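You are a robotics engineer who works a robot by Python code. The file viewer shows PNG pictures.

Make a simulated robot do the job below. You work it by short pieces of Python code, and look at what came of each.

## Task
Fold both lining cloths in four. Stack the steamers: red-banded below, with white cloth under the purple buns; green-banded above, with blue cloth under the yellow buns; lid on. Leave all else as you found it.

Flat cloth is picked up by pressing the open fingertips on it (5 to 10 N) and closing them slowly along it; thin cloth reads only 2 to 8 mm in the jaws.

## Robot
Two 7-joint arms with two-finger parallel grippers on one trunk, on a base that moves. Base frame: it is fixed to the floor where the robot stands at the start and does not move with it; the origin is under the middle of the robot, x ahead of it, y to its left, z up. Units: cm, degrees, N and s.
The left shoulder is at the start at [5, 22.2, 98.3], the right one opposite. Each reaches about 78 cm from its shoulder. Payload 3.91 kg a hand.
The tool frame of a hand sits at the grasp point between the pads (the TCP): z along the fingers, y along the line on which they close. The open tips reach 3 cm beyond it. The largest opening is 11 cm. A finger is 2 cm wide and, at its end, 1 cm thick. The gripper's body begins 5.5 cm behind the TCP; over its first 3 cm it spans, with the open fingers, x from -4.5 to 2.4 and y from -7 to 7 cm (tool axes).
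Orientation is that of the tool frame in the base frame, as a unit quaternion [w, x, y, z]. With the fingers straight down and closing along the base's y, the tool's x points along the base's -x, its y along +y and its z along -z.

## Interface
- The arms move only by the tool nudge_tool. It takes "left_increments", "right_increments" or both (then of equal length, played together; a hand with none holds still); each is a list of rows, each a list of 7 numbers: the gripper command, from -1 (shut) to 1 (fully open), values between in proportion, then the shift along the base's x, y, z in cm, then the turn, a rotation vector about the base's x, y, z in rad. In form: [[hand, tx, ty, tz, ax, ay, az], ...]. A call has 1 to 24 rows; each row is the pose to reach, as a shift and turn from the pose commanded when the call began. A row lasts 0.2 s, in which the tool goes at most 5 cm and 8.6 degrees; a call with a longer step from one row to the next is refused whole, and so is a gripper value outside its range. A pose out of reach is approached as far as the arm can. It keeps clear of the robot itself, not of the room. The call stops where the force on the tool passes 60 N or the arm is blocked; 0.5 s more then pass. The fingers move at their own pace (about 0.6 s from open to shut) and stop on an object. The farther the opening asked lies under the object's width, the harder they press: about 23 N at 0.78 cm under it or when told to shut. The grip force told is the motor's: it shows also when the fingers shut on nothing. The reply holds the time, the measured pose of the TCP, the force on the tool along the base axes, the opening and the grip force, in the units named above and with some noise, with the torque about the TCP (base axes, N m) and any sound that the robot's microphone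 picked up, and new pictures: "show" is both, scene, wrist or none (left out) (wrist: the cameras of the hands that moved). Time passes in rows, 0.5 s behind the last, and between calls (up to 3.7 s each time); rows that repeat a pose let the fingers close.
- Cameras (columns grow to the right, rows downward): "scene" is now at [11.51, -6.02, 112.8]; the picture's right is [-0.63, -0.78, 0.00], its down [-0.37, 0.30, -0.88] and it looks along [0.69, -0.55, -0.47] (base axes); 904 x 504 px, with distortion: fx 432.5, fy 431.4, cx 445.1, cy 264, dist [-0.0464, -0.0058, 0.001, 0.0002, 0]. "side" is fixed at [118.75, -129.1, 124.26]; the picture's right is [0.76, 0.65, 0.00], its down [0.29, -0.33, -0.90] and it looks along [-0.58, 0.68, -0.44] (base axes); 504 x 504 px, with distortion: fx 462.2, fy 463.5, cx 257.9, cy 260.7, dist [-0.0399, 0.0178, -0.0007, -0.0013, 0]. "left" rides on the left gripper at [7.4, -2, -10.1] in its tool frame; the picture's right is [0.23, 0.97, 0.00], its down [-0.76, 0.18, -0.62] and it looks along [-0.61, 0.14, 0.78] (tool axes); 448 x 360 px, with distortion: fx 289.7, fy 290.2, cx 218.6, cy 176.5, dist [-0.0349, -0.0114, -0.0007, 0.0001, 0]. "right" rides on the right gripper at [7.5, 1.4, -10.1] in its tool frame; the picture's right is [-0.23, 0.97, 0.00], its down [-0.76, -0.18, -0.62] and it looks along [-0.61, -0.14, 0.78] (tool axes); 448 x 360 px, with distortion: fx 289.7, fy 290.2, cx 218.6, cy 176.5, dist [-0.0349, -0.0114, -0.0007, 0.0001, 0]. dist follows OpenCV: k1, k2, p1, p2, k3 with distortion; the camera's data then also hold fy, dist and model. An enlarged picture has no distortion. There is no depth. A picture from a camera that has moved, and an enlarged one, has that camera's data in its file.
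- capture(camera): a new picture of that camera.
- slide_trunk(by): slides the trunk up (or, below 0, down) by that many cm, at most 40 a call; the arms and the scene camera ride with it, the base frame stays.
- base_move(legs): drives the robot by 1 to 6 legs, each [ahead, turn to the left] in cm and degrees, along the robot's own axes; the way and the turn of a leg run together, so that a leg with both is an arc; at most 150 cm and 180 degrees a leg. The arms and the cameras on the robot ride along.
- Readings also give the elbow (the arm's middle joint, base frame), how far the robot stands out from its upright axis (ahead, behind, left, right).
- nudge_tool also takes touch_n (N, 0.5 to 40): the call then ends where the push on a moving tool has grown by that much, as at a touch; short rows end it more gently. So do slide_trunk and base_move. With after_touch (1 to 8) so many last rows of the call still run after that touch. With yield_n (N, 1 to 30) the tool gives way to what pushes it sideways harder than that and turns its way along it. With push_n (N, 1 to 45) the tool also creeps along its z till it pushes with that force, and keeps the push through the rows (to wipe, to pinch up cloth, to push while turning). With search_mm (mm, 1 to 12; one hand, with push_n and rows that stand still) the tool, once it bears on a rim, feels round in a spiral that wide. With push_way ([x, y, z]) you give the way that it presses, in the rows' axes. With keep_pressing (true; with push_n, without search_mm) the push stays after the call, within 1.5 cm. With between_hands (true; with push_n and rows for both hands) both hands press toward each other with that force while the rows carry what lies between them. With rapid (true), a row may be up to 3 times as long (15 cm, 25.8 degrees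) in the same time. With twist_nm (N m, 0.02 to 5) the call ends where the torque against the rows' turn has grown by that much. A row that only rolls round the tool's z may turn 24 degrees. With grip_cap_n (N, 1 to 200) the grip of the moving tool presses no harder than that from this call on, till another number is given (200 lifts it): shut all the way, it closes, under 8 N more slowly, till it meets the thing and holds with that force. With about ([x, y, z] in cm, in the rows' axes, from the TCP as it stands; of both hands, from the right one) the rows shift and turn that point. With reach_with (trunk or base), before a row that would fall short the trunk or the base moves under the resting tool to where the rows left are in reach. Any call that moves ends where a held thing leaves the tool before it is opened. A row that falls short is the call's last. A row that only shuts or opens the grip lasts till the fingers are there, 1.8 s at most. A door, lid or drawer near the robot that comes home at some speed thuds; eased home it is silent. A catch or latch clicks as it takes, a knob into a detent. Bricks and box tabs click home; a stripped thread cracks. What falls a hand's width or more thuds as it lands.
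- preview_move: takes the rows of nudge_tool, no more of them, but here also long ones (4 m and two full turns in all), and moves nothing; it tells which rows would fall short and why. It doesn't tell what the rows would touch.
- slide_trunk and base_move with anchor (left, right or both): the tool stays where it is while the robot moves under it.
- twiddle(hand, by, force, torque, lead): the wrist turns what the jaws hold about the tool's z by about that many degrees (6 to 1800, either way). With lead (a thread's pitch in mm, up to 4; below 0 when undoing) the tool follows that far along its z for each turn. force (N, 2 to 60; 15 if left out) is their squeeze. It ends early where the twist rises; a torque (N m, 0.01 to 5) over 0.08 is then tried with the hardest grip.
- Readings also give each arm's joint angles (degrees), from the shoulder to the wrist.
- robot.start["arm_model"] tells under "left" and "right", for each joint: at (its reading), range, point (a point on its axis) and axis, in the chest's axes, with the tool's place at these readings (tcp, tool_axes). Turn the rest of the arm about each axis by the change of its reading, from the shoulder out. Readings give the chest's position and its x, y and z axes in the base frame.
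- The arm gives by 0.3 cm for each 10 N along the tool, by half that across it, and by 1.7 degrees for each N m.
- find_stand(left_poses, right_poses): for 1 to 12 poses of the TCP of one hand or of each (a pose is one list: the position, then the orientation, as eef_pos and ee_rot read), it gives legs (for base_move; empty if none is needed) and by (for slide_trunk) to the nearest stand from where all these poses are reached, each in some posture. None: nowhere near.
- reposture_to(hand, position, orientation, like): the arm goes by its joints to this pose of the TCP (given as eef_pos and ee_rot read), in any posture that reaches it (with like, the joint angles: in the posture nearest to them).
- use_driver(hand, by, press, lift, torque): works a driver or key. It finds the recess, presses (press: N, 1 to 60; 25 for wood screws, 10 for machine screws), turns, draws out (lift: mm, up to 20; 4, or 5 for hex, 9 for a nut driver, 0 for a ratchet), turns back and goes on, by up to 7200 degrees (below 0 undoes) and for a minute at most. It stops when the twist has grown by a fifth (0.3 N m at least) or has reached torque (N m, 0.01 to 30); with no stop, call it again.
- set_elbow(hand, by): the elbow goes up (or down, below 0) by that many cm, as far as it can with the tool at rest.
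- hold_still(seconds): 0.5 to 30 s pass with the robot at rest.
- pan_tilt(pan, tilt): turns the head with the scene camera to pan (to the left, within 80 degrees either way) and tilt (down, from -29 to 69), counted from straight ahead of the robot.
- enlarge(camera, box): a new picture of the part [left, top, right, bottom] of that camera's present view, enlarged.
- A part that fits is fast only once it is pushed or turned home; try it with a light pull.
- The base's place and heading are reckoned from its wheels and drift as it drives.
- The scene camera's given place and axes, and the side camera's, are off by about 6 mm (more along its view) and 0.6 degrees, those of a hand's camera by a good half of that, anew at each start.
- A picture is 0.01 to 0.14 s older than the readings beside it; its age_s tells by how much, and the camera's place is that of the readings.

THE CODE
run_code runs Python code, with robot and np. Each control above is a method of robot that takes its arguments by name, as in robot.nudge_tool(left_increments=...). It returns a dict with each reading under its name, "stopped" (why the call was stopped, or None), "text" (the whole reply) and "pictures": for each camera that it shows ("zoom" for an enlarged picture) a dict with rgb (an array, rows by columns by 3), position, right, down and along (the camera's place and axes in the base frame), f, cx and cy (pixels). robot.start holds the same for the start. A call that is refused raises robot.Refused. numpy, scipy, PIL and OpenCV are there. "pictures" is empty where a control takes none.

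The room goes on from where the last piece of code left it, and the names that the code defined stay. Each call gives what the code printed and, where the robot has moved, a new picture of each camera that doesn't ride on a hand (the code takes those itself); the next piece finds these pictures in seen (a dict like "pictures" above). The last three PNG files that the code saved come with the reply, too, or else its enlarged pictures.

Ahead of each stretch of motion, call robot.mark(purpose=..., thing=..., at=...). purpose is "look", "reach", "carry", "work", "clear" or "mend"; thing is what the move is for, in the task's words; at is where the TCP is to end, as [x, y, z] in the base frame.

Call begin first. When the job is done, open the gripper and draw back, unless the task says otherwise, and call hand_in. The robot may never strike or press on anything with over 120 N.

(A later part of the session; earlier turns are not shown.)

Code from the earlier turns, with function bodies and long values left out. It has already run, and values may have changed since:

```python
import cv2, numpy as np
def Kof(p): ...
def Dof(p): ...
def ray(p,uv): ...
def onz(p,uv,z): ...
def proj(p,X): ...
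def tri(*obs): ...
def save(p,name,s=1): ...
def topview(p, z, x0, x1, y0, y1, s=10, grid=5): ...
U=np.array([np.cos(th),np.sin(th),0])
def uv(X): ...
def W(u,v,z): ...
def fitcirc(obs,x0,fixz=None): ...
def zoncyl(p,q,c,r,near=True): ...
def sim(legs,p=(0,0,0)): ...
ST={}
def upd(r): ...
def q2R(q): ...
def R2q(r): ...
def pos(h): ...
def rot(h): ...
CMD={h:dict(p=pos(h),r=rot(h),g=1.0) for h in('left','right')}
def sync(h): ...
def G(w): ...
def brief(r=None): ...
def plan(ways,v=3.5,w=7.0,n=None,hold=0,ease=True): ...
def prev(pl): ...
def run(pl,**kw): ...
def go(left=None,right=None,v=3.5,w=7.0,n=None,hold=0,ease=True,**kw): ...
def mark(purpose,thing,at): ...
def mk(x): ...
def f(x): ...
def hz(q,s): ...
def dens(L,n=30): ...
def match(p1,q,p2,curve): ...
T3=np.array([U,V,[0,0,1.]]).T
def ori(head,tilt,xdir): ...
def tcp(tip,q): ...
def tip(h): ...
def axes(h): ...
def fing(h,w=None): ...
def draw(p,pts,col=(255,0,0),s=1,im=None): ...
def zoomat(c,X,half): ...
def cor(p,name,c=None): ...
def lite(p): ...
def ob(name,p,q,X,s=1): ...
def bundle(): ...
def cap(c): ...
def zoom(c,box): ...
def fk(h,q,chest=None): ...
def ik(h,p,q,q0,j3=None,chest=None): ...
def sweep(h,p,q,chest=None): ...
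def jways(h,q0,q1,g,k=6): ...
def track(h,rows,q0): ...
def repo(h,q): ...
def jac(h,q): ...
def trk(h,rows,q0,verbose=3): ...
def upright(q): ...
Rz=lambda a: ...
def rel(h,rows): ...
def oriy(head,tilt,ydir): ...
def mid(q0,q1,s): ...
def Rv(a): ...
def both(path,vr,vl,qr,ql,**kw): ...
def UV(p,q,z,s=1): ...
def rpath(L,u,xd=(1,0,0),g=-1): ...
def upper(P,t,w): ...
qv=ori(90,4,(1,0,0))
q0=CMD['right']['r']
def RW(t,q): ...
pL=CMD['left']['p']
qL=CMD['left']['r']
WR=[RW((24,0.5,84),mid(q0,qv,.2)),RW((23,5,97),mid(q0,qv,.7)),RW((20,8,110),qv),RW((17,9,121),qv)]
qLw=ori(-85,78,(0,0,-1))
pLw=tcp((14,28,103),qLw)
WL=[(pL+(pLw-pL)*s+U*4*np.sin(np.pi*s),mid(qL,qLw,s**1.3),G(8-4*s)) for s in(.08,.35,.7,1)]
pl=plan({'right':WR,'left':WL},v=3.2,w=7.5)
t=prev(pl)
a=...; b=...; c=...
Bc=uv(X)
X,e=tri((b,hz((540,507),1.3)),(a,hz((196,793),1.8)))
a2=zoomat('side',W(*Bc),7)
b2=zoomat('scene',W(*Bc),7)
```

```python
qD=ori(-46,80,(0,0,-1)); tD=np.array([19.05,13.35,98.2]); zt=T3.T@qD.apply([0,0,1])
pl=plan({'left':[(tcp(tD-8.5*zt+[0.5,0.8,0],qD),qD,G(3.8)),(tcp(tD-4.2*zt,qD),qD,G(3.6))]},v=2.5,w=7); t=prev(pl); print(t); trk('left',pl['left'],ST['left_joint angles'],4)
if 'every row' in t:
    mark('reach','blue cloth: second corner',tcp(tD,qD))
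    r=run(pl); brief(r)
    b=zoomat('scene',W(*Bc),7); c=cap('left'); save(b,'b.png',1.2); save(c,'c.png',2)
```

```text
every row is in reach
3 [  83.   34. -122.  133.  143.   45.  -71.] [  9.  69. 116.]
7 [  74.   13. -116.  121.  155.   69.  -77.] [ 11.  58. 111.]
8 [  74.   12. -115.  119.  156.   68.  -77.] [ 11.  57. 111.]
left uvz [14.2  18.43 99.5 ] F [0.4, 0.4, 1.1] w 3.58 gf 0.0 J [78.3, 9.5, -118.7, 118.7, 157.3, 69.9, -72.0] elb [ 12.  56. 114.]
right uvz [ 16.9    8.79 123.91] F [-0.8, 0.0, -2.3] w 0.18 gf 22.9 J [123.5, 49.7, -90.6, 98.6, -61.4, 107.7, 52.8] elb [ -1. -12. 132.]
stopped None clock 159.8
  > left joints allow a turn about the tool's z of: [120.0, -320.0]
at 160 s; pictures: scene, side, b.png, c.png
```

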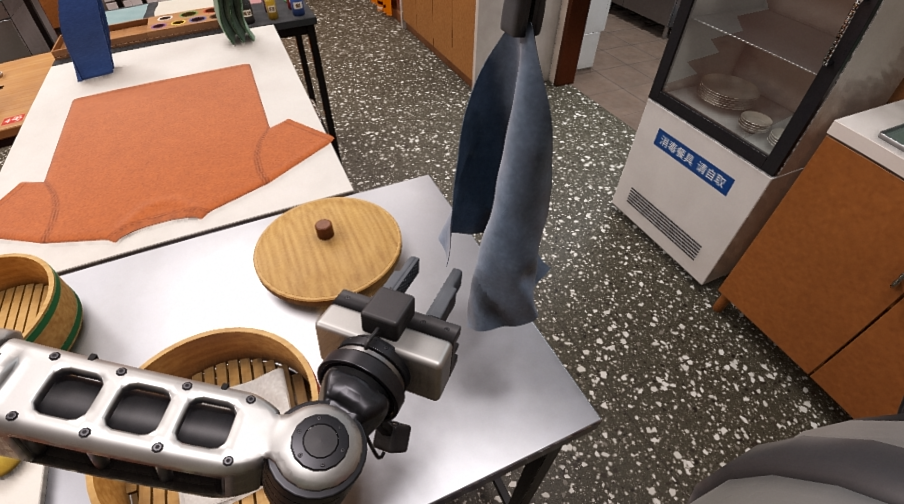

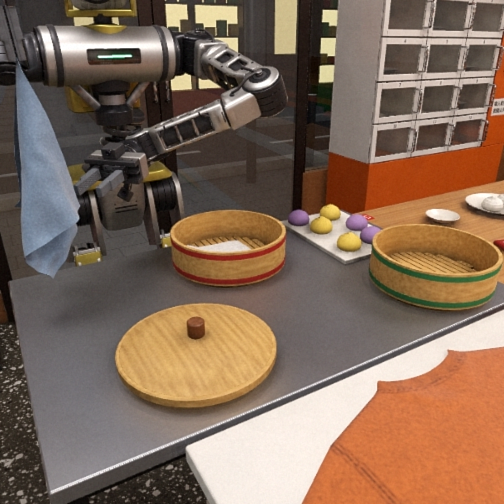

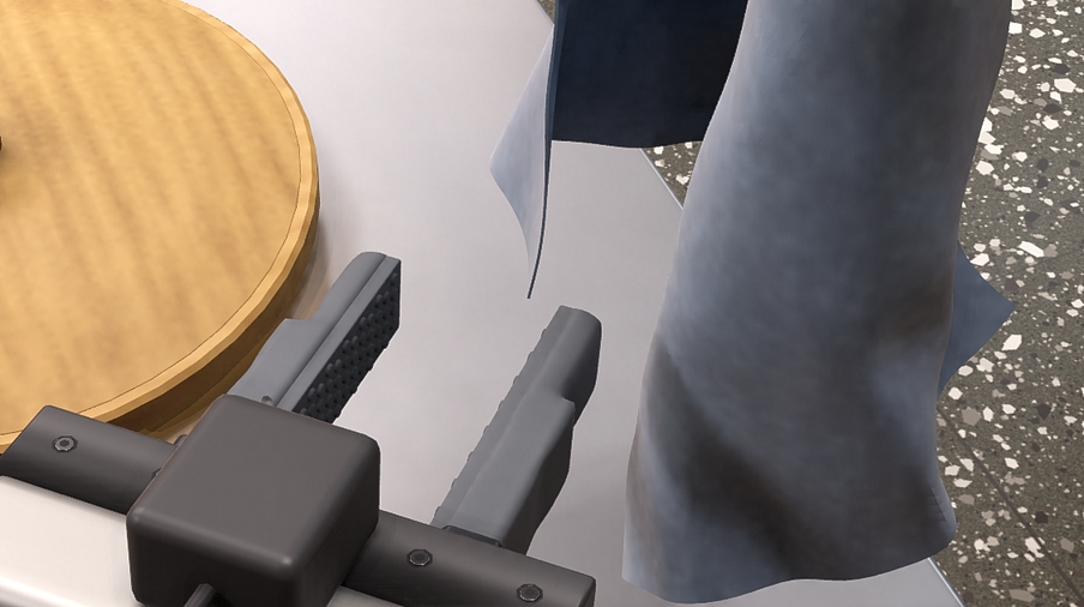

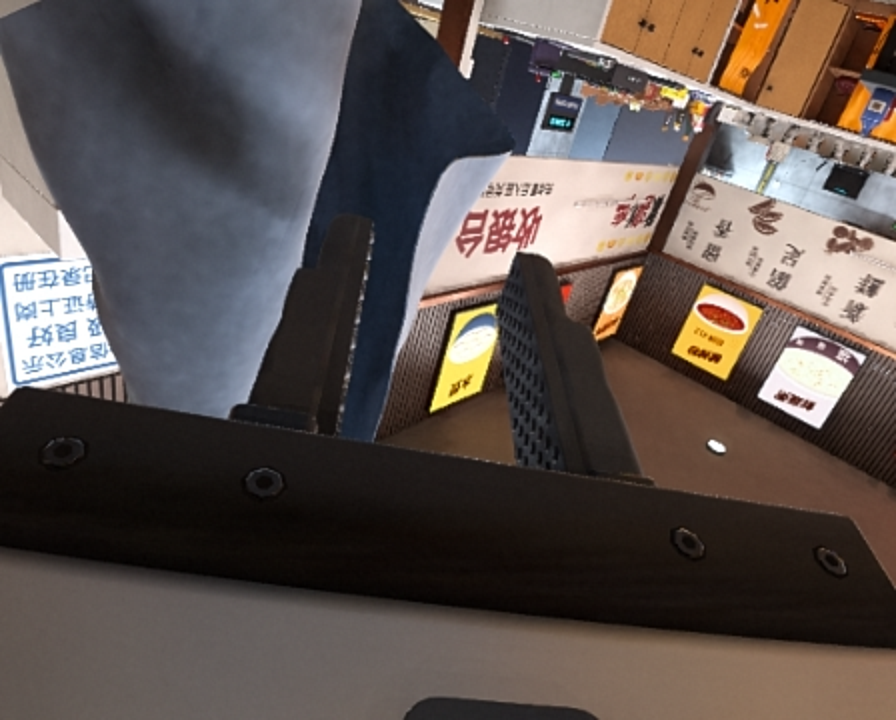

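```python
X,e=tri((b,hz((529,298),1.2)),(c,hz((441,176),2))); print('corner',uv(X),e)
b3=zoomat('scene',W(*Bc),7); c3=zoom('left',[170,40,290,136]); save(b3,'b.png',1.2); save(c3,'c.png',2)
```

```text
corner [17.78 14.31 97.12] [0.0, 0.0]
at 160 s; pictures: b.png, c.png
```

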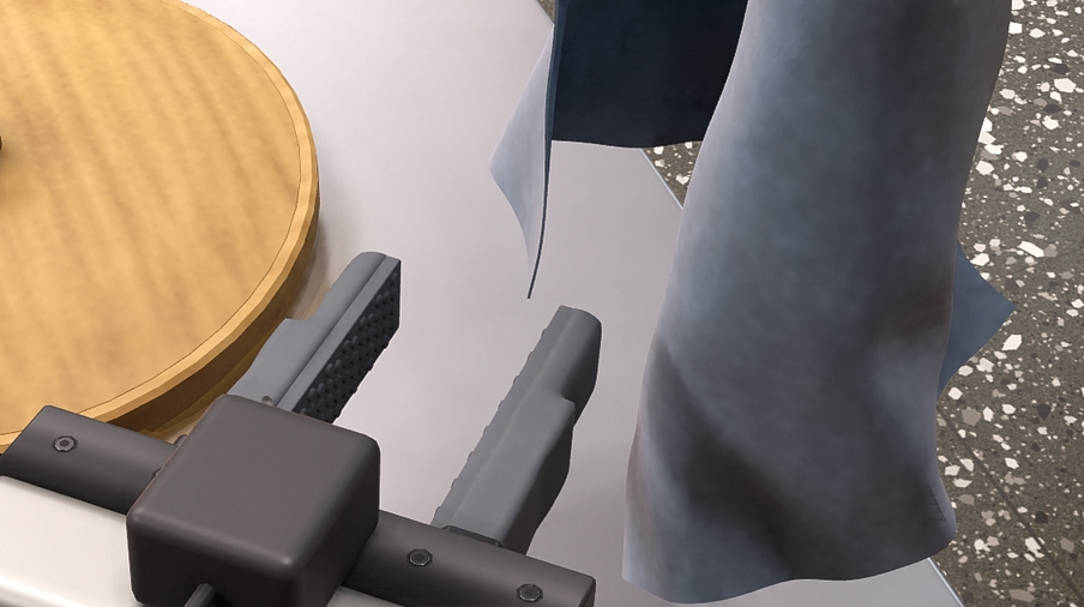

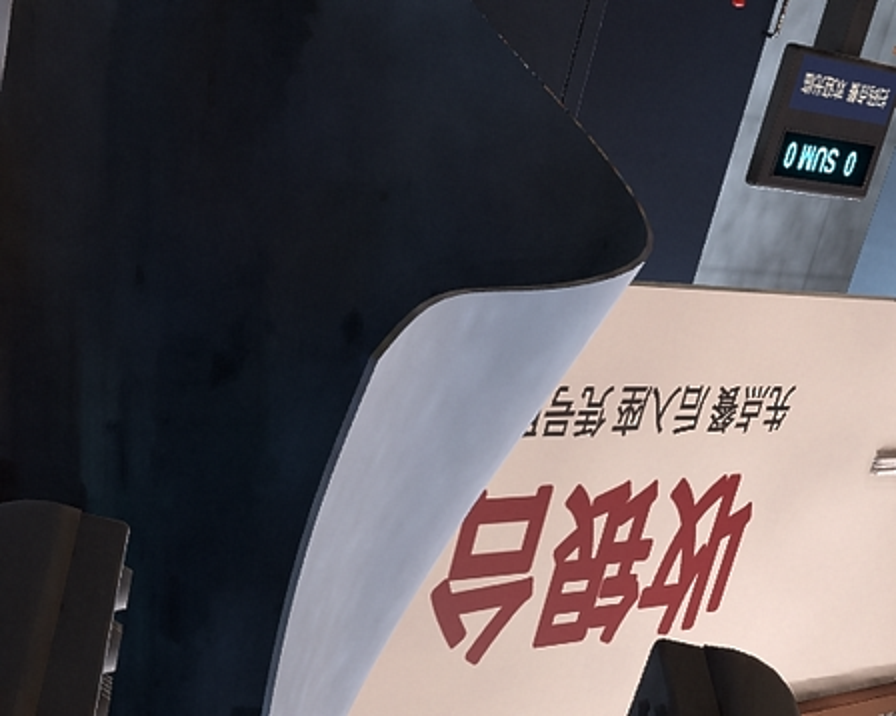

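```python
tD=np.array([19.4,13.05,98.05])
pl=plan({'left':[(tcp(tD,qD),qD,G(3.4))]},v=1.6); t=prev(pl); print(t)
r=run(pl); brief(r); b=zoomat('scene',W(*Bc),6); save(b,'b.png')
r=go(left=[(None,None,-1)],n=1,hold=1,ease=False); print(ST['left_gripper_width'],ST['left_gripper_force'])
c=cap('left'); save(c,'c.png',2)
tR0,tL0=tip('right'),tip('left'); print(tR0,tL0,np.linalg.norm(tR0-tL0))
def spread(tR2,tL2,qR2,qL2,sag=1.5):
    m0,m1=(tR0+tL0)/2,(tR2+tL2)/2; d0=(tL0-tR0); d1=tL2-tR2; WR=[];WL=[]
    for s in np.linspace(0,1,7)[1:]:
        dd=d0/np.linalg.norm(d0)*(1-s)+d1/np.linalg.norm(d1)*s; dd=dd/np.linalg.norm(dd)*(np.linalg.norm(d0)*(1-s)+np.linalg.norm(d1)*s-sag*np.sin(np.pi*s))
        m=m0+(m1-m0)*s+[0,0,2*np.sin(np.pi*s)]
        qr=mid(CMD['right']['r'],qR2,s); ql=mid(CMD['left']['r'],qL2,s)
        WR.append((tcp(m-dd/2,qr),qr,-1)); WL.append((tcp(m+dd/2,ql),ql,-1))
    return plan({'right':WR,'left':WL},v=2.5,w=6.5)
qR2=ori(90,40,(0,1,0)); qL2=ori(-90,5,(0,1,0))
pl=spread(np.array([8,-0.5,108.5]),np.array([8,23.2,108.5]),qR2,qL2); print(len(pl['left']),prev(pl)); trk('right',pl['right'],ST['right_joint angles'],4); trk('left',pl['left'],ST['left_joint angles'],2)
```

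```text
every row is in reach
left uvz [17.37 15.18 98.62] F [-1.1, -0.4, -1.7] w 3.39 gf 0.1 J [78.0, 4.8, -117.2, 107.9, 158.8, 63.7, -69.8] elb [ 12.  54. 113.]
right uvz [ 16.9    8.79 123.9 ] F [-0.8, -0.2, -2.1] w 0.18 gf 22.7 J [123.4, 49.8, -90.7, 98.8, -61.5, 107.6, 52.9] elb [ -1. -13. 132.]
stopped None clock 161.4
  > left joints allow a turn about the tool's z of: [120.0, -320.0]
0.18 22.7
[ 16.9    8.99 120.92] [19.42 13.09 98.1 ] 23.31558022449264
17 left hand would fall short: row 2, 3, 4, 5, 6, 7, 8, 9, 10, 11, 12, 13, 14, 15, 16, 17 (row 2: joint 5 at its end (1 is at the shoulder); short by 0.6 cm and 2.0 degrees; another posture of the arm reaches the last pose; with reach_with the robot looks for a place from which the rows are in reach)
3 [122.  62. -86. 107. -61. 104.  33.] [ -5. -16. 129.]
7 [117.  77. -82. 113. -59.  99.   3.] [-11. -19. 125.]
11 [110.  90. -85. 115. -54.  92. -32.] [-16. -20. 121.]
15 [105.  96. -92. 114. -49.  88. -67.] [-20. -20. 120.]
16 [104.  97. -93. 113. -49.  88. -71.] [-20. -20. 120.]
1 [  84.    7. -117.  113.  169.   60.  -75.] [ 13.  55. 117.]
3 [  95.    9. -117.  120.  185.   54.  -82.] [ 13.  56. 122.]
5 [ 108.   10. -118.  123.  203.   45.  -89.] [ 12.  57. 129.]
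7 [ 124.    8. -122.  124.  224.   32.  -98.] [  9.  56. 136.]
9 [ 147.   -3. -133.  122.  259.    8. -118.] [  0.  50. 145.]
11 [ 203.  -63. -151.  117.  276.  -72.  -99.] [-21.  27. 133.]
13 [ 204.  -63. -153.  112.  264.  -78.  -94.] [-21.  27. 133.]
15 [ 205.  -64. -153.  106.  254.  -84.  -92.] [-21.  27. 132.]
16 [ 205.  -64. -153.  104.  252.  -85.  -91.] [-21.  27. 132.]
at 166 s; pictures: scene, side, b.png, c.png
```

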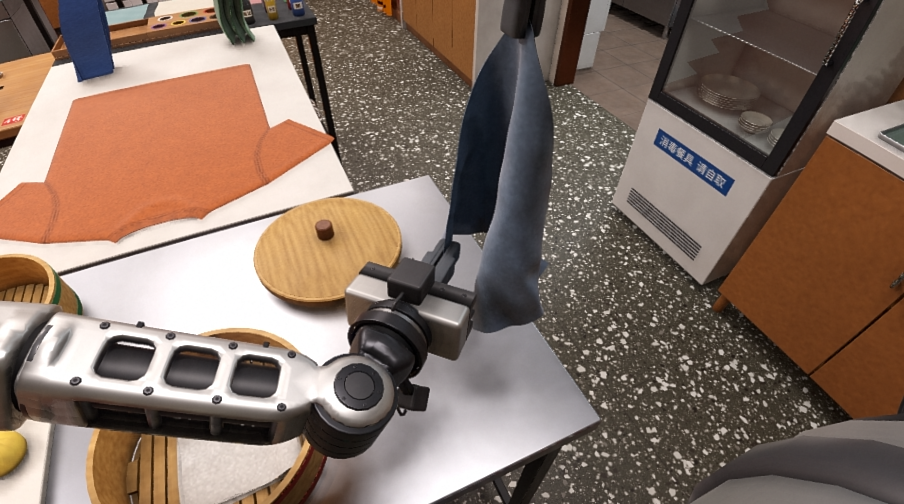

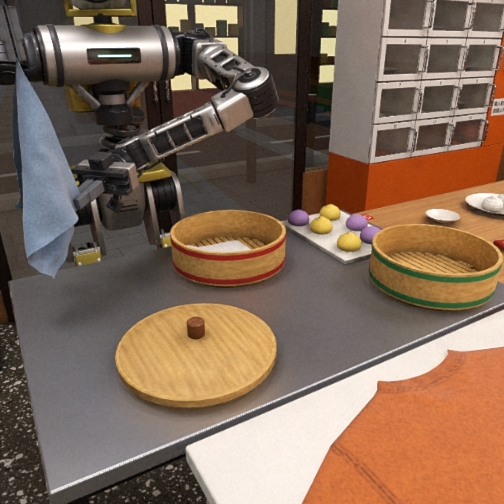

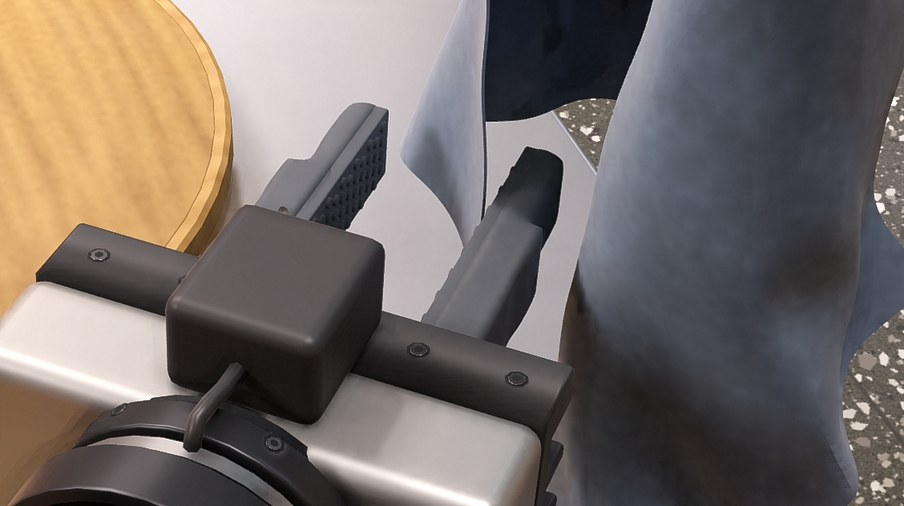

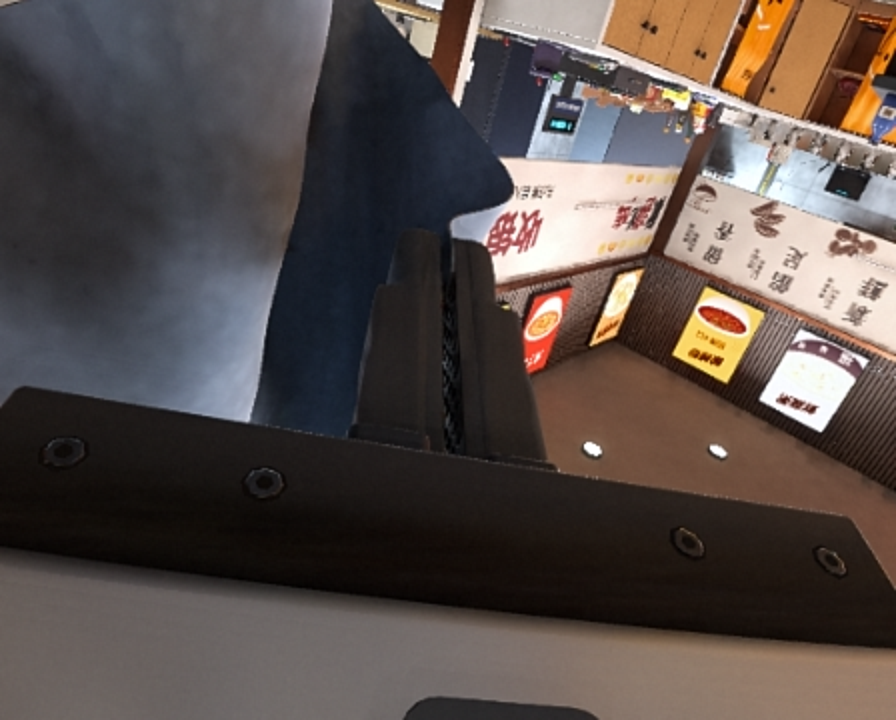

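```python
def spread2(tR2,tL2,qR2,qL2,Ls,sag=1.5):
    m0,m1=(tR0+tL0)/2,(tR2+tL2)/2; d0=(tL0-tR0); d1=tL2-tR2; WR=[];WL=[]
    for s,ql in Ls:
        dd=d0/np.linalg.norm(d0)*(1-s)+d1/np.linalg.norm(d1)*s; dd=dd/np.linalg.norm(dd)*(np.linalg.norm(d0)*(1-s)+np.linalg.norm(d1)*s-sag*np.sin(np.pi*s))
        m=m0+(m1-m0)*s+[0,0,1.5*np.sin(np.pi*s)]
        qr=mid(CMD['right']['r'],qR2,s)
        WR.append((tcp(m-dd/2,qr),qr,-1)); WL.append((tcp(m+dd/2,ql),ql,-1))
    return plan({'right':WR,'left':WL},v=2.5,w=7)
def Lq(hd,tl): return Rz(hd+90)*ori(-90,tl,(0,1,-1))
best=[]
for h1,t1 in((-80,84),(-88,82),(-95,82),(-90,90),(-100,78)):
    Ls=[(.05,Lq((h1-46)/2,(80+t1)/2)),(.15,Lq(h1,t1)),(.33,Lq((h1-90)/2,62)),(.5,Lq(-90,46)),(.67,Lq(-90,32)),(.83,Lq(-90,18)),(1,qL2)]
    p_=spread2(np.array([8,-0.5,108.5]),np.array([8,23.2,108.5]),qR2,qL2,Ls); q,mg=trk('left',p_['left'],ST['left_joint angles'],0); t=prev(p_)
    print(h1,t1,len(p_['left']),q.round(0),round(mg),t); best.append((t,p_))
trk('left',best[1][1]['left'],ST['left_joint angles'],2)
```

```text
-80 84 19 [ 149.   -7. -123.  104.  155.  -51.  -20.] 7 every row is in reach
-88 82 20 [105.   5. -84. 104. 105. -88.  12.] 7 every row is in reach
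-95 82 21 [105.   5. -84. 104. 105. -88.  12.] 7 every row is in reach
-90 90 22 [ 181.  -37. -147.  104.   42.   58.  107.] -14 every row is in reach
-100 78 21 [107.   5. -86. 104. 107. -86.  11.] 7 every row is in reach
1 [  80.    9. -119.  108.  152.   52.  -66.] [ 12.  56. 115.]
3 [  81.   16. -117.  105.  136.   32.  -55.] [ 12.  60. 115.]
5 [ 61.  24. -91. 100. 111.  -2. -49.] [  8.  64. 107.]
7 [ 54.  24. -75. 101.  96. -25. -40.] [  6.  64. 104.]
9 [ 69.  27. -82. 109.  83. -34. -14.] [  9.  65. 111.]
11 [ 79.  26. -83. 113.  84. -48.  -3.] [ 11.  64. 115.]
13 [ 88.  22. -83. 114.  89. -61.   3.] [ 12.  63. 120.]
15 [ 96.  16. -83. 112.  95. -72.   8.] [ 12.  60. 124.]
17 [102.   9. -84. 107. 101. -82.  11.] [ 12.  56. 127.]
19 [105.   5. -84. 104. 105. -88.  12.] [ 12.  54. 128.]
at 166 s; pictures: scene, side
```

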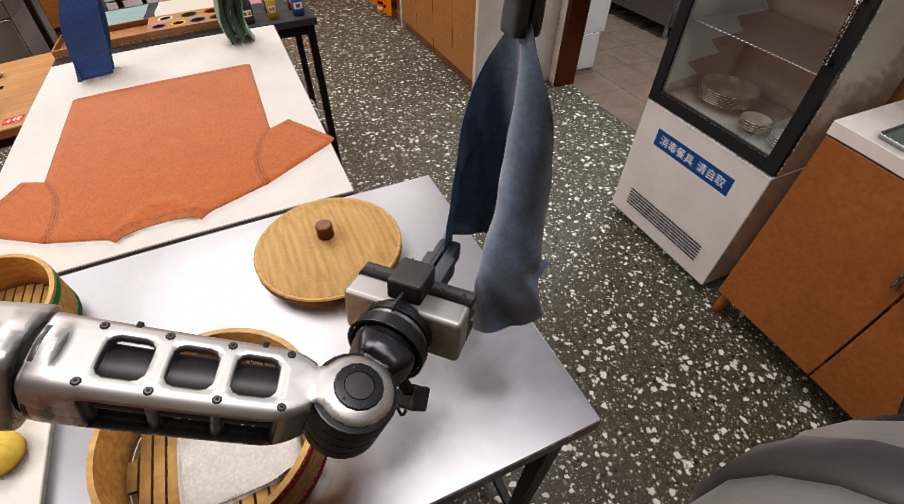

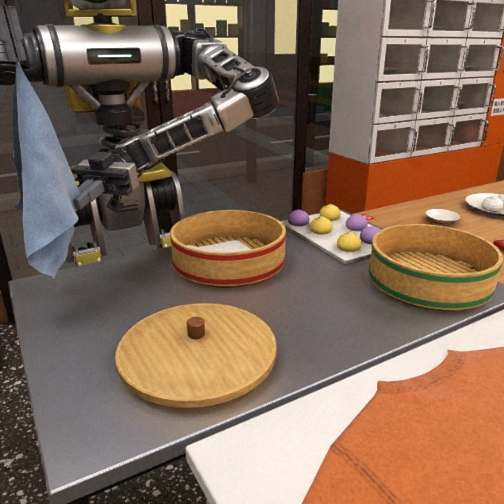

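```python
pl=best[2][1]
mark('work','blue cloth: spread it between the hands',pl['right'][-1][0])
r=run(pl); brief(r)
a=zoomat('side',W(8,12,95),21); b=zoomat('scene',W(8,11,92),16)
save(a,'a.png',1.8); save(b,'b.png',1.3)
```

```text
left uvz [  8.01  23.54 111.58] F [-0.5, -1.2, -4.0] w 0.18 gf 22.9 J [114.3, 5.1, -92.4, 104.3, 112.7, -79.2, 8.9] elb [ 11.  54. 133.]
right uvz [  7.94  -2.47 110.77] F [0.9, -1.8, -0.7] w 0.18 gf 22.9 J [100.6, 97.1, -90.1, 113.5, -48.5, 87.8, -71.8] elb [-20. -20. 120.]
stopped None clock 170.4
  > left joints allow a turn about the tool's z of: [180.0, -200.0]
  > right joints allow a turn about the tool's z of: [240.0, -100.0]
at 172 s; pictures: scene, side, a.png, b.png
```

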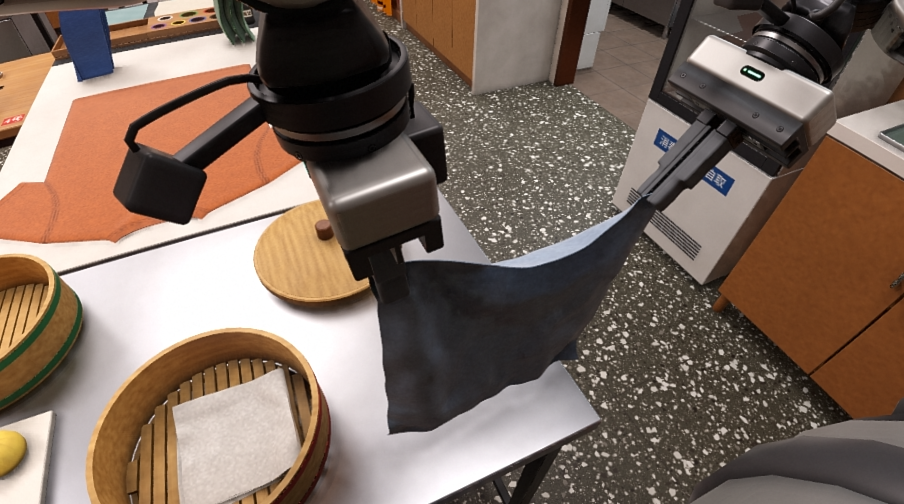

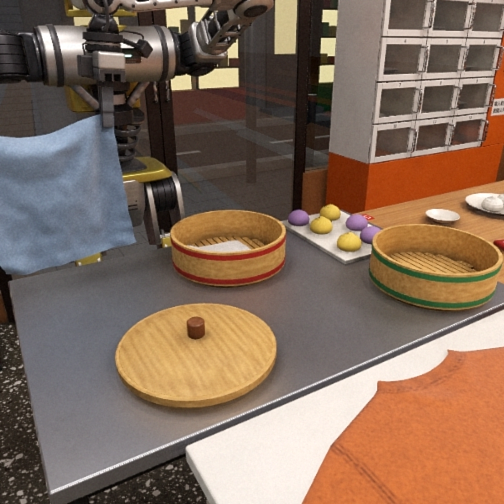

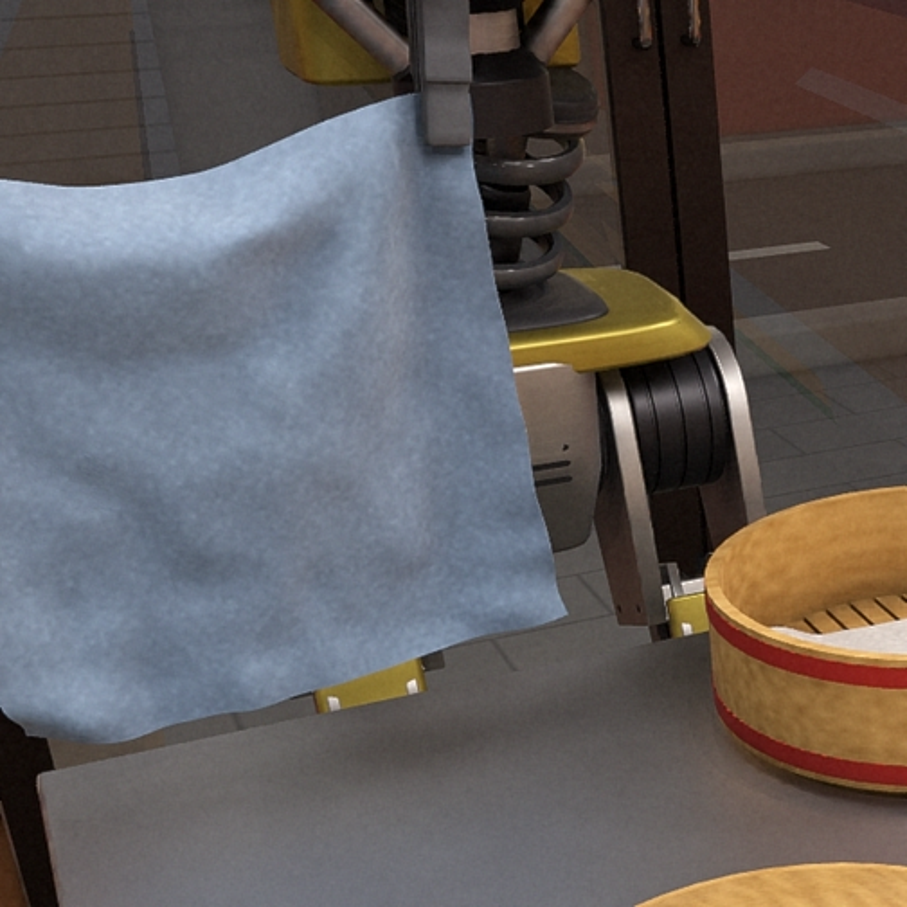

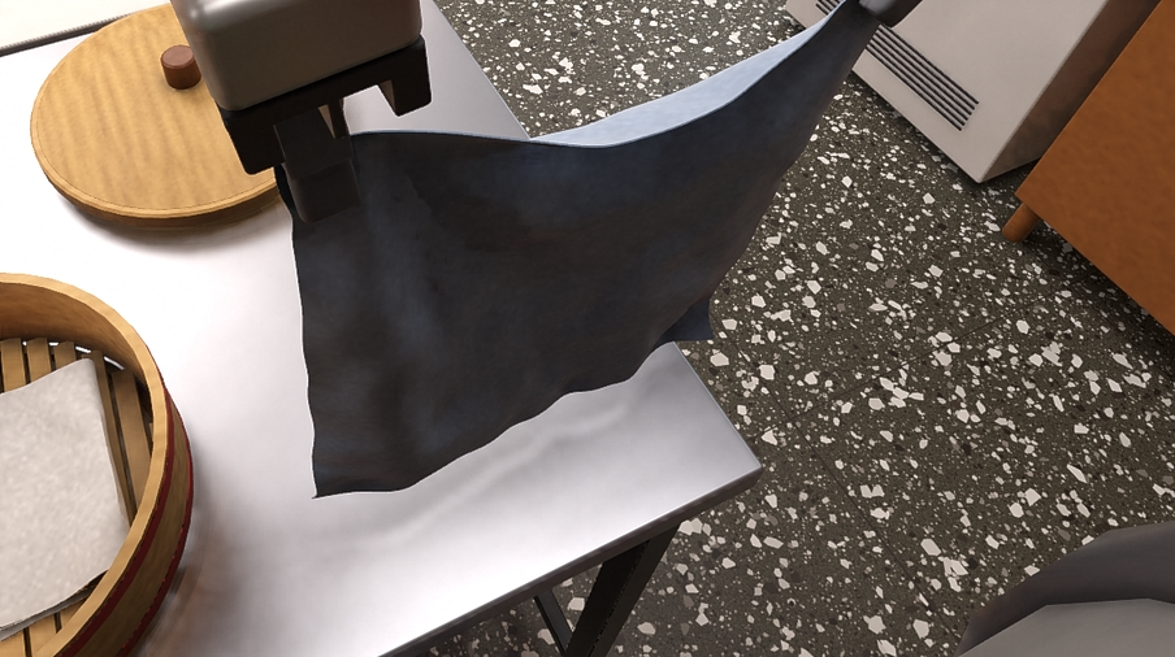

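```python
X1,e=tri((a,hz((568,614),1.8)),(b,hz((313,497),1.3))); print('bottom left',uv(X1),e)
X2,e=tri((a,hz((28,735),1.8)),(b,hz((712,340),1.3))); print('bottom right',uv(X2),e,np.linalg.norm(X1-X2))
bh=[hz(q,1.8) for q in[(568,614),(500,632),(440,648),(380,668),(300,700),(200,718),(110,743),(28,735)]]
for q in[(400,490),(480,450),(565,396),(625,381),(665,343)]: print(match(b,hz(q,1.3),a,bh))
th_=[hz(q,1.8) for q in[(415,94),(340,115),(250,153),(180,177),(90,187),(0,180)]]
T_=[match(b,hz(q,1.3),a,th_) for q in[(360,133),(450,132),(540,141),(620,145),(700,117)]]; print(T_)
print(tip('left'),tip('right'))
```

```text
bottom left [ 8.36 25.99 83.98] [0.09, 0.09]
bottom right [ 7.47  0.45 83.26] [0.05, 0.05] 25.567831261783166
(array([ 7.06, 21.44, 83.14]), 0.0)
(array([ 7.37, 16.43, 82.8 ]), 0.03)
(array([ 8.32, 10.25, 82.52]), 0.02)
(array([ 7.74,  6.44, 82.3 ]), 0.02)
(array([ 8.68,  2.98, 82.79]), 0.01)
[(array([  8.41,  21.49, 110.51]), 0.02), (array([  7.8 ,  18.55, 109.82]), 0.03), (array([  7.06,  15.31, 108.63]), 0.01), (array([  6.32,  12.32, 107.76]), 0.02), (array([  6.36,   8.71, 107.64]), 0.02)]
[  8.02  23.28 108.59] [  7.95  -0.53 108.48]
at 172 s; pictures: none, as the robot has not moved
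```

```python
def both(path,vr,vl,qr,ql,dzr=0.3,**kw):
    WR=[];WL=[]
    for u,z,lean in path:
        a,b=Rv(-lean)*qr,Rv(-lean)*ql
        WR.append((tcp((u,vr,z+dzr),a),a,-1)); WL.append((tcp((u,vl,z),b),b,-1))
    return plan({'right':WR,'left':WL},**kw)
vr,vl=-3.0,21.6
pl=both([(4.6,104.2,0),(5.6,102.7,0),(8.2,101.1,0),(13,96.7,0),(19.4,90.2,0)],vr,vl,qR2,qL2,v=[1.6,1.2,1.3,1.8,1.8])
t=prev(pl); print(len(pl['right']),t); trk('right',pl['right'],ST['right_joint angles'],5); trk('left',pl['left'],ST['left_joint angles'],5)
if 'every row' in t:
    mark('work','blue cloth: lay its first half on the table',pl['right'][-1][0])
    r=run(pl); brief(r)
    a=zoomat('side',W(11,11,84),17); b=zoomat('scene',W(9,11,79),14); c=cap('left'); d=cap('right')
    save(a,'a.png',1.6); save(b,'b.png',1.3); save(np.hstack([c['rgb'],d['rgb']]),'c.png',1.6)
```

```text
18 every row is in reach
4 [ 98. 105. -95. 115. -51.  86. -81.] [-24. -20. 120.]
9 [  94.   94. -101.  105.  -52.   78.  -86.] [-18. -20. 120.]
14 [  88.   79. -107.   89.  -48.   70.  -96.] [-11. -20. 120.]
17 [  84.   71. -108.   80.  -44.   68. -100.] [ -7. -18. 119.]
4 [112.  -0. -97. 108. 107. -73.  17.] [ 11.  51. 131.]
9 [ 106.    1. -103.  100.  103.  -70.    8.] [ 12.  51. 128.]
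14 [  97.   -1. -109.   87.   99.  -67.   -4.] [ 13.  51. 124.]
17 [  93.   -2. -110.   79.   98.  -66.  -10.] [ 13.  50. 121.]
left uvz [19.46 21.87 93.26] F [1.6, -1.0, -3.0] w 0.18 gf 22.4 J [93.7, -2.4, -110.9, 78.7, 99.0, -65.2, -10.0] elb [ 13.  50. 122.]
right uvz [19.27 -4.92 92.68] F [0.1, -0.4, -1.3] w 0.18 gf 23.3 J [87.3, 71.3, -112.4, 80.3, -42.3, 66.8, -101.6] elb [ -7. -18. 119.]
stopped None clock 176.1
  > left joints allow a turn about the tool's z of: [160.0, -200.0]
  > right joints allow a turn about the tool's z of: [280.0, -70.0]
at 176 s; pictures: scene, side, a.png, b.png, c.png
```

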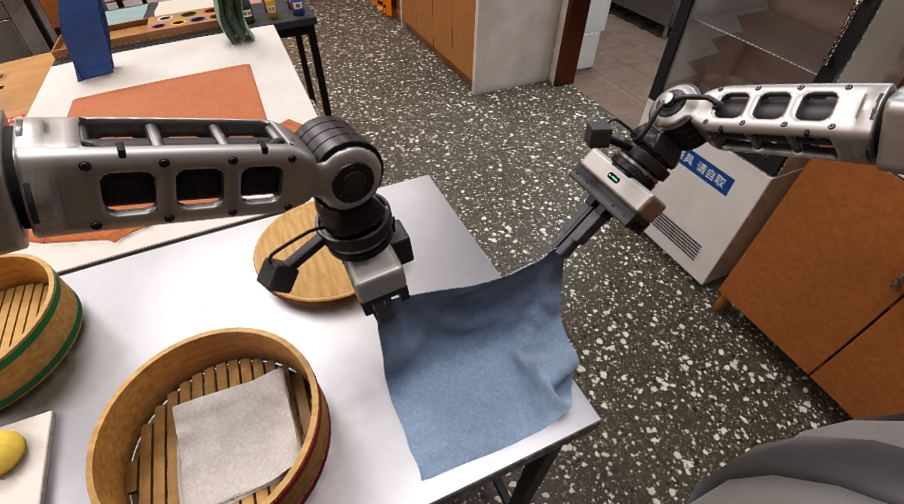

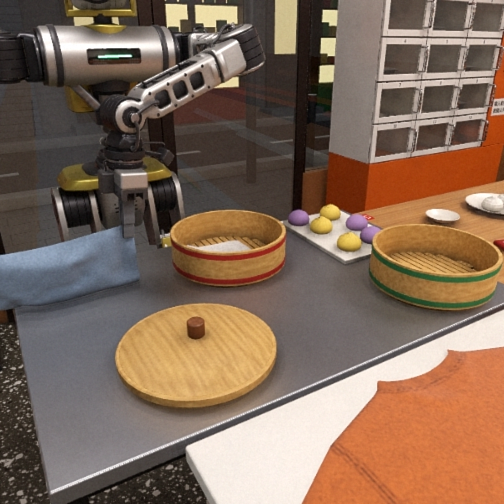

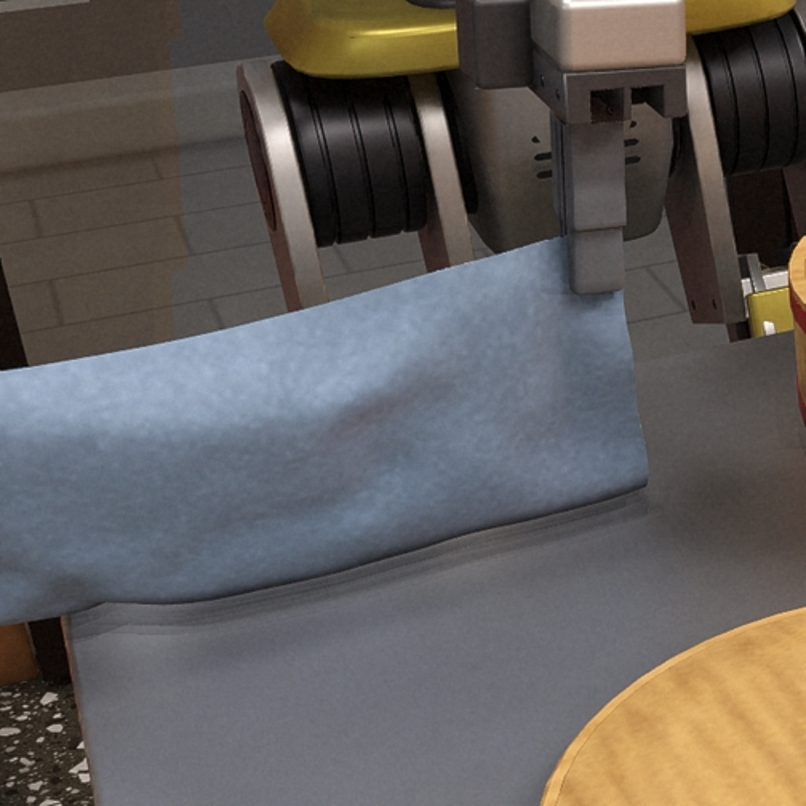

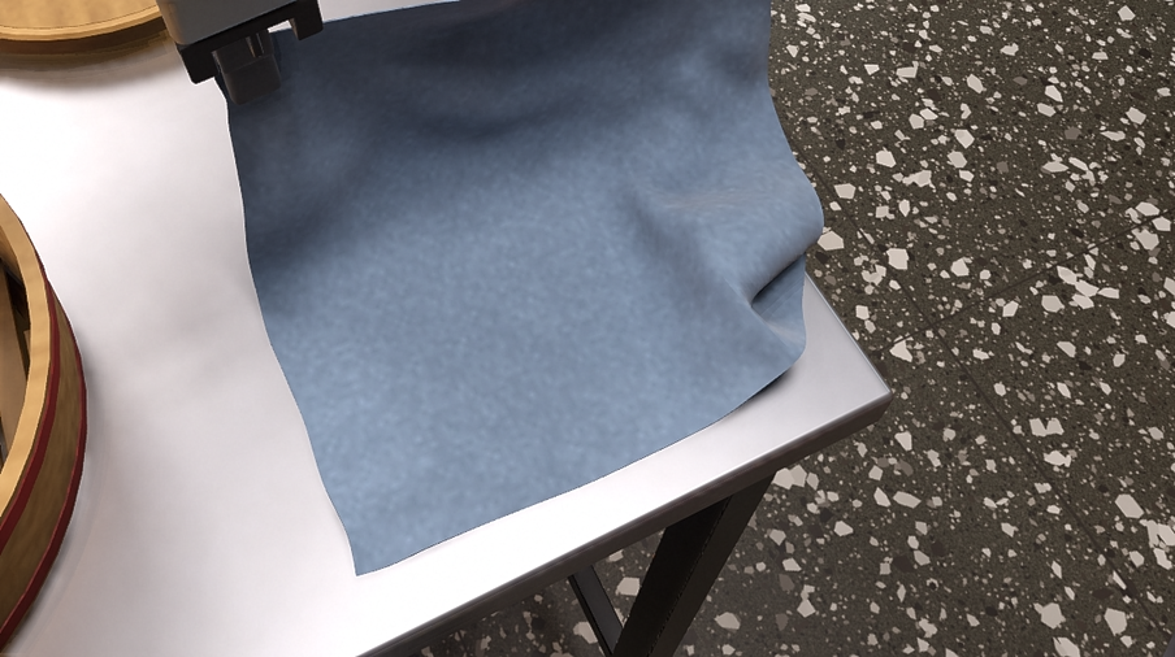

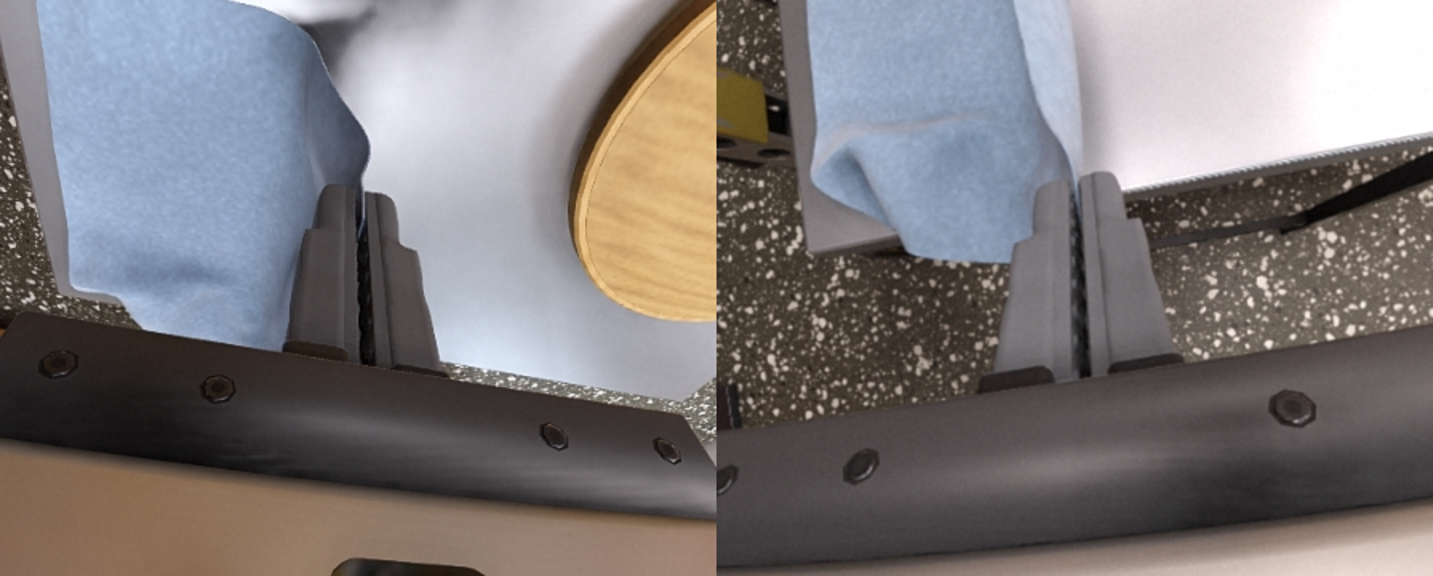

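```python
def both2(path,qr,ql,wid=24.6,dzr=0.3,**kw):
    WR=[];WL=[]
    for u,vr_,z,lean in path:
        a,b=Rv(-lean)*qr,Rv(-lean)*ql
        WR.append((tcp((u,vr_,z+dzr),a),a,-1)); WL.append((tcp((u,vr_+wid,z),b),b,-1))
    return plan({'right':WR,'left':WL},**kw)
pl=both2([(11,-2.2,100,0),(5.5,0.0,105.6,0),(4.2,0.8,106.0,0)],qR2,qL2,wid=24.8,v=[2.6,2.2,1.2])
t=prev(pl); print(len(pl['right']),t)
if 'every row' in t:
    mark('mend','blue cloth: lift it to free the tucked corner',pl['right'][-1][0])
    r=run(pl); brief(r)
    a=zoomat('side',W(5,13,90),19); b=zoomat('scene',W(5,13,84),15)
    save(a,'a.png',1.8); save(b,'b.png',1.3)
```

```text
12 every row is in reach
left uvz [  4.2   25.87 109.05] F [-2.3, -1.7, -3.5] w 0.18 gf 23.5 J [115.6, 7.9, -94.8, 116.2, 111.0, -73.4, 16.6] elb [ 10.  55. 133.]
right uvz [  4.1   -1.15 108.52] F [0.9, -1.3, -2.4] w 0.18 gf 22.5 J [103.3, 104.9, -95.3, 122.8, -50.5, 85.4, -71.8] elb [-24. -20. 119.]
stopped None clock 179.1
  > left joints allow a turn about the tool's z of: [190.0, -190.0]
  > right joints allow a turn about the tool's z of: [250.0, -100.0]
at 181 s; pictures: scene, side, a.png, b.png
```

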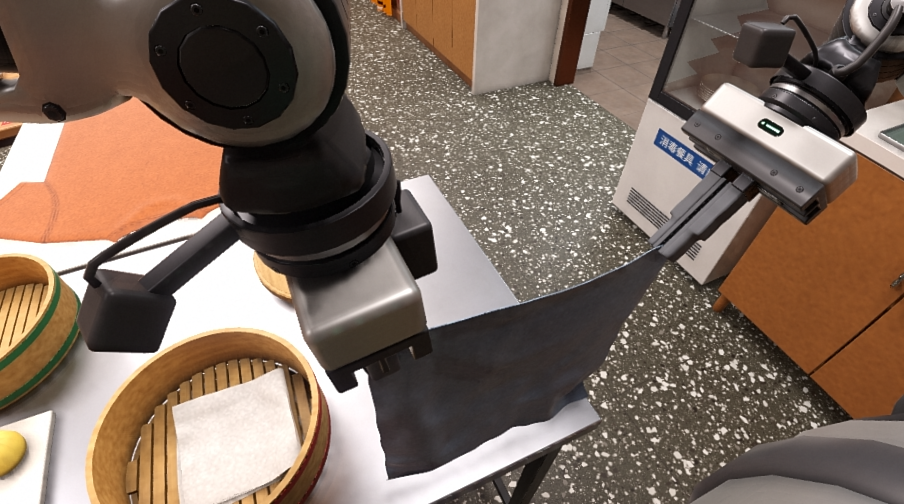

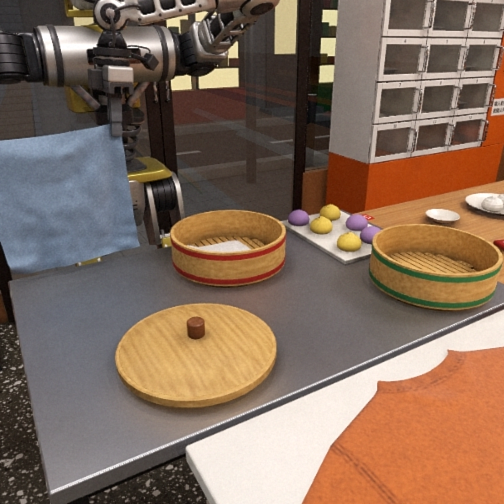

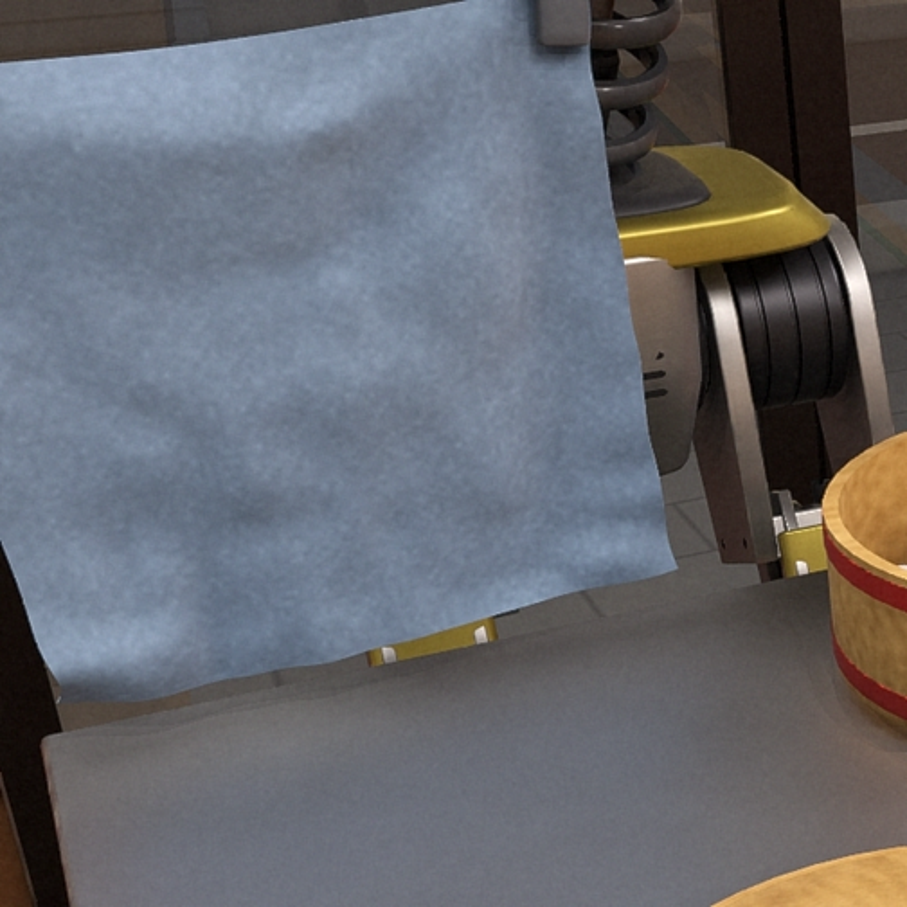

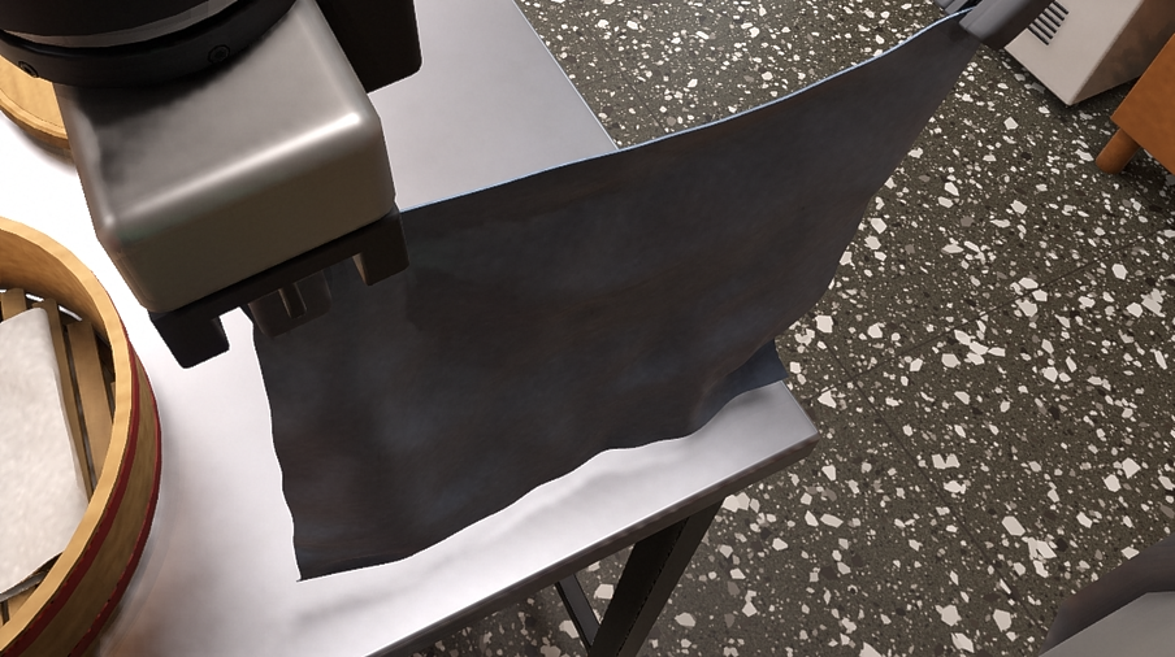

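```python
X1,e=tri((a,hz((677,569),1.8)),(b,hz((298,580),1.3))); print('bottom left',uv(X1),e)
X2,e=tri((a,hz((57,701),1.8)),(b,hz((787,379),1.3))); print('bottom right',uv(X2),e,np.linalg.norm(X1-X2))
vr0=0.8+max(0,0.9-uv(X2)[1]); zt0=106-(min(uv(X1)[2],uv(X2)[2])-77.95); print(vr0,zt0)
pl=both2([(3.6,vr0,zt0+0.2,0),(5.2,vr0,zt0-1.0,0),(8.5,vr0,zt0-2.4,0),(11.5,vr0,zt0-4.2,0)],qR2,qL2,wid=24.8,v=1.1)
t=prev(pl); print(len(pl['right']),t)
if 'every row' in t:
    mark('work','blue cloth: lay its first half on the table',tcp((21,-1.5,90.5),qR2))
    r=run(pl); brief(r)
    a=zoomat('side',W(8,13,86),17); b=zoomat('scene',W(7,13,80),14)
    save(a,'a.png',1.6); save(b,'b.png',1.3)
```

```text
bottom left [ 4.65 27.58 81.26] [0.0, 0.0]
bottom right [ 3.35  1.15 80.79] [0.03, 0.03] 26.458599614101725
0.8 103.16017504146357
13 every row is in reach
left uvz [ 11.57  25.85 101.98] F [0.1, 0.0, -2.7] w 0.18 gf 22.9 J [106.3, 8.1, -104.5, 105.7, 102.2, -69.3, 5.2] elb [ 12.  55. 128.]
right uvz [ 11.41  -1.15 101.46] F [0.2, -1.0, -0.8] w 0.18 gf 23.1 J [97.6, 90.0, -106.1, 109.3, -52.8, 72.0, -81.2] elb [-16. -20. 120.]
stopped None clock 184.1
  > left joints allow a turn about the tool's z of: [170.0, -200.0]
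  > right joints allow a turn about the tool's z of: [250.0, -90.0]
at 185 s; pictures: scene, side, a.png, b.png
```

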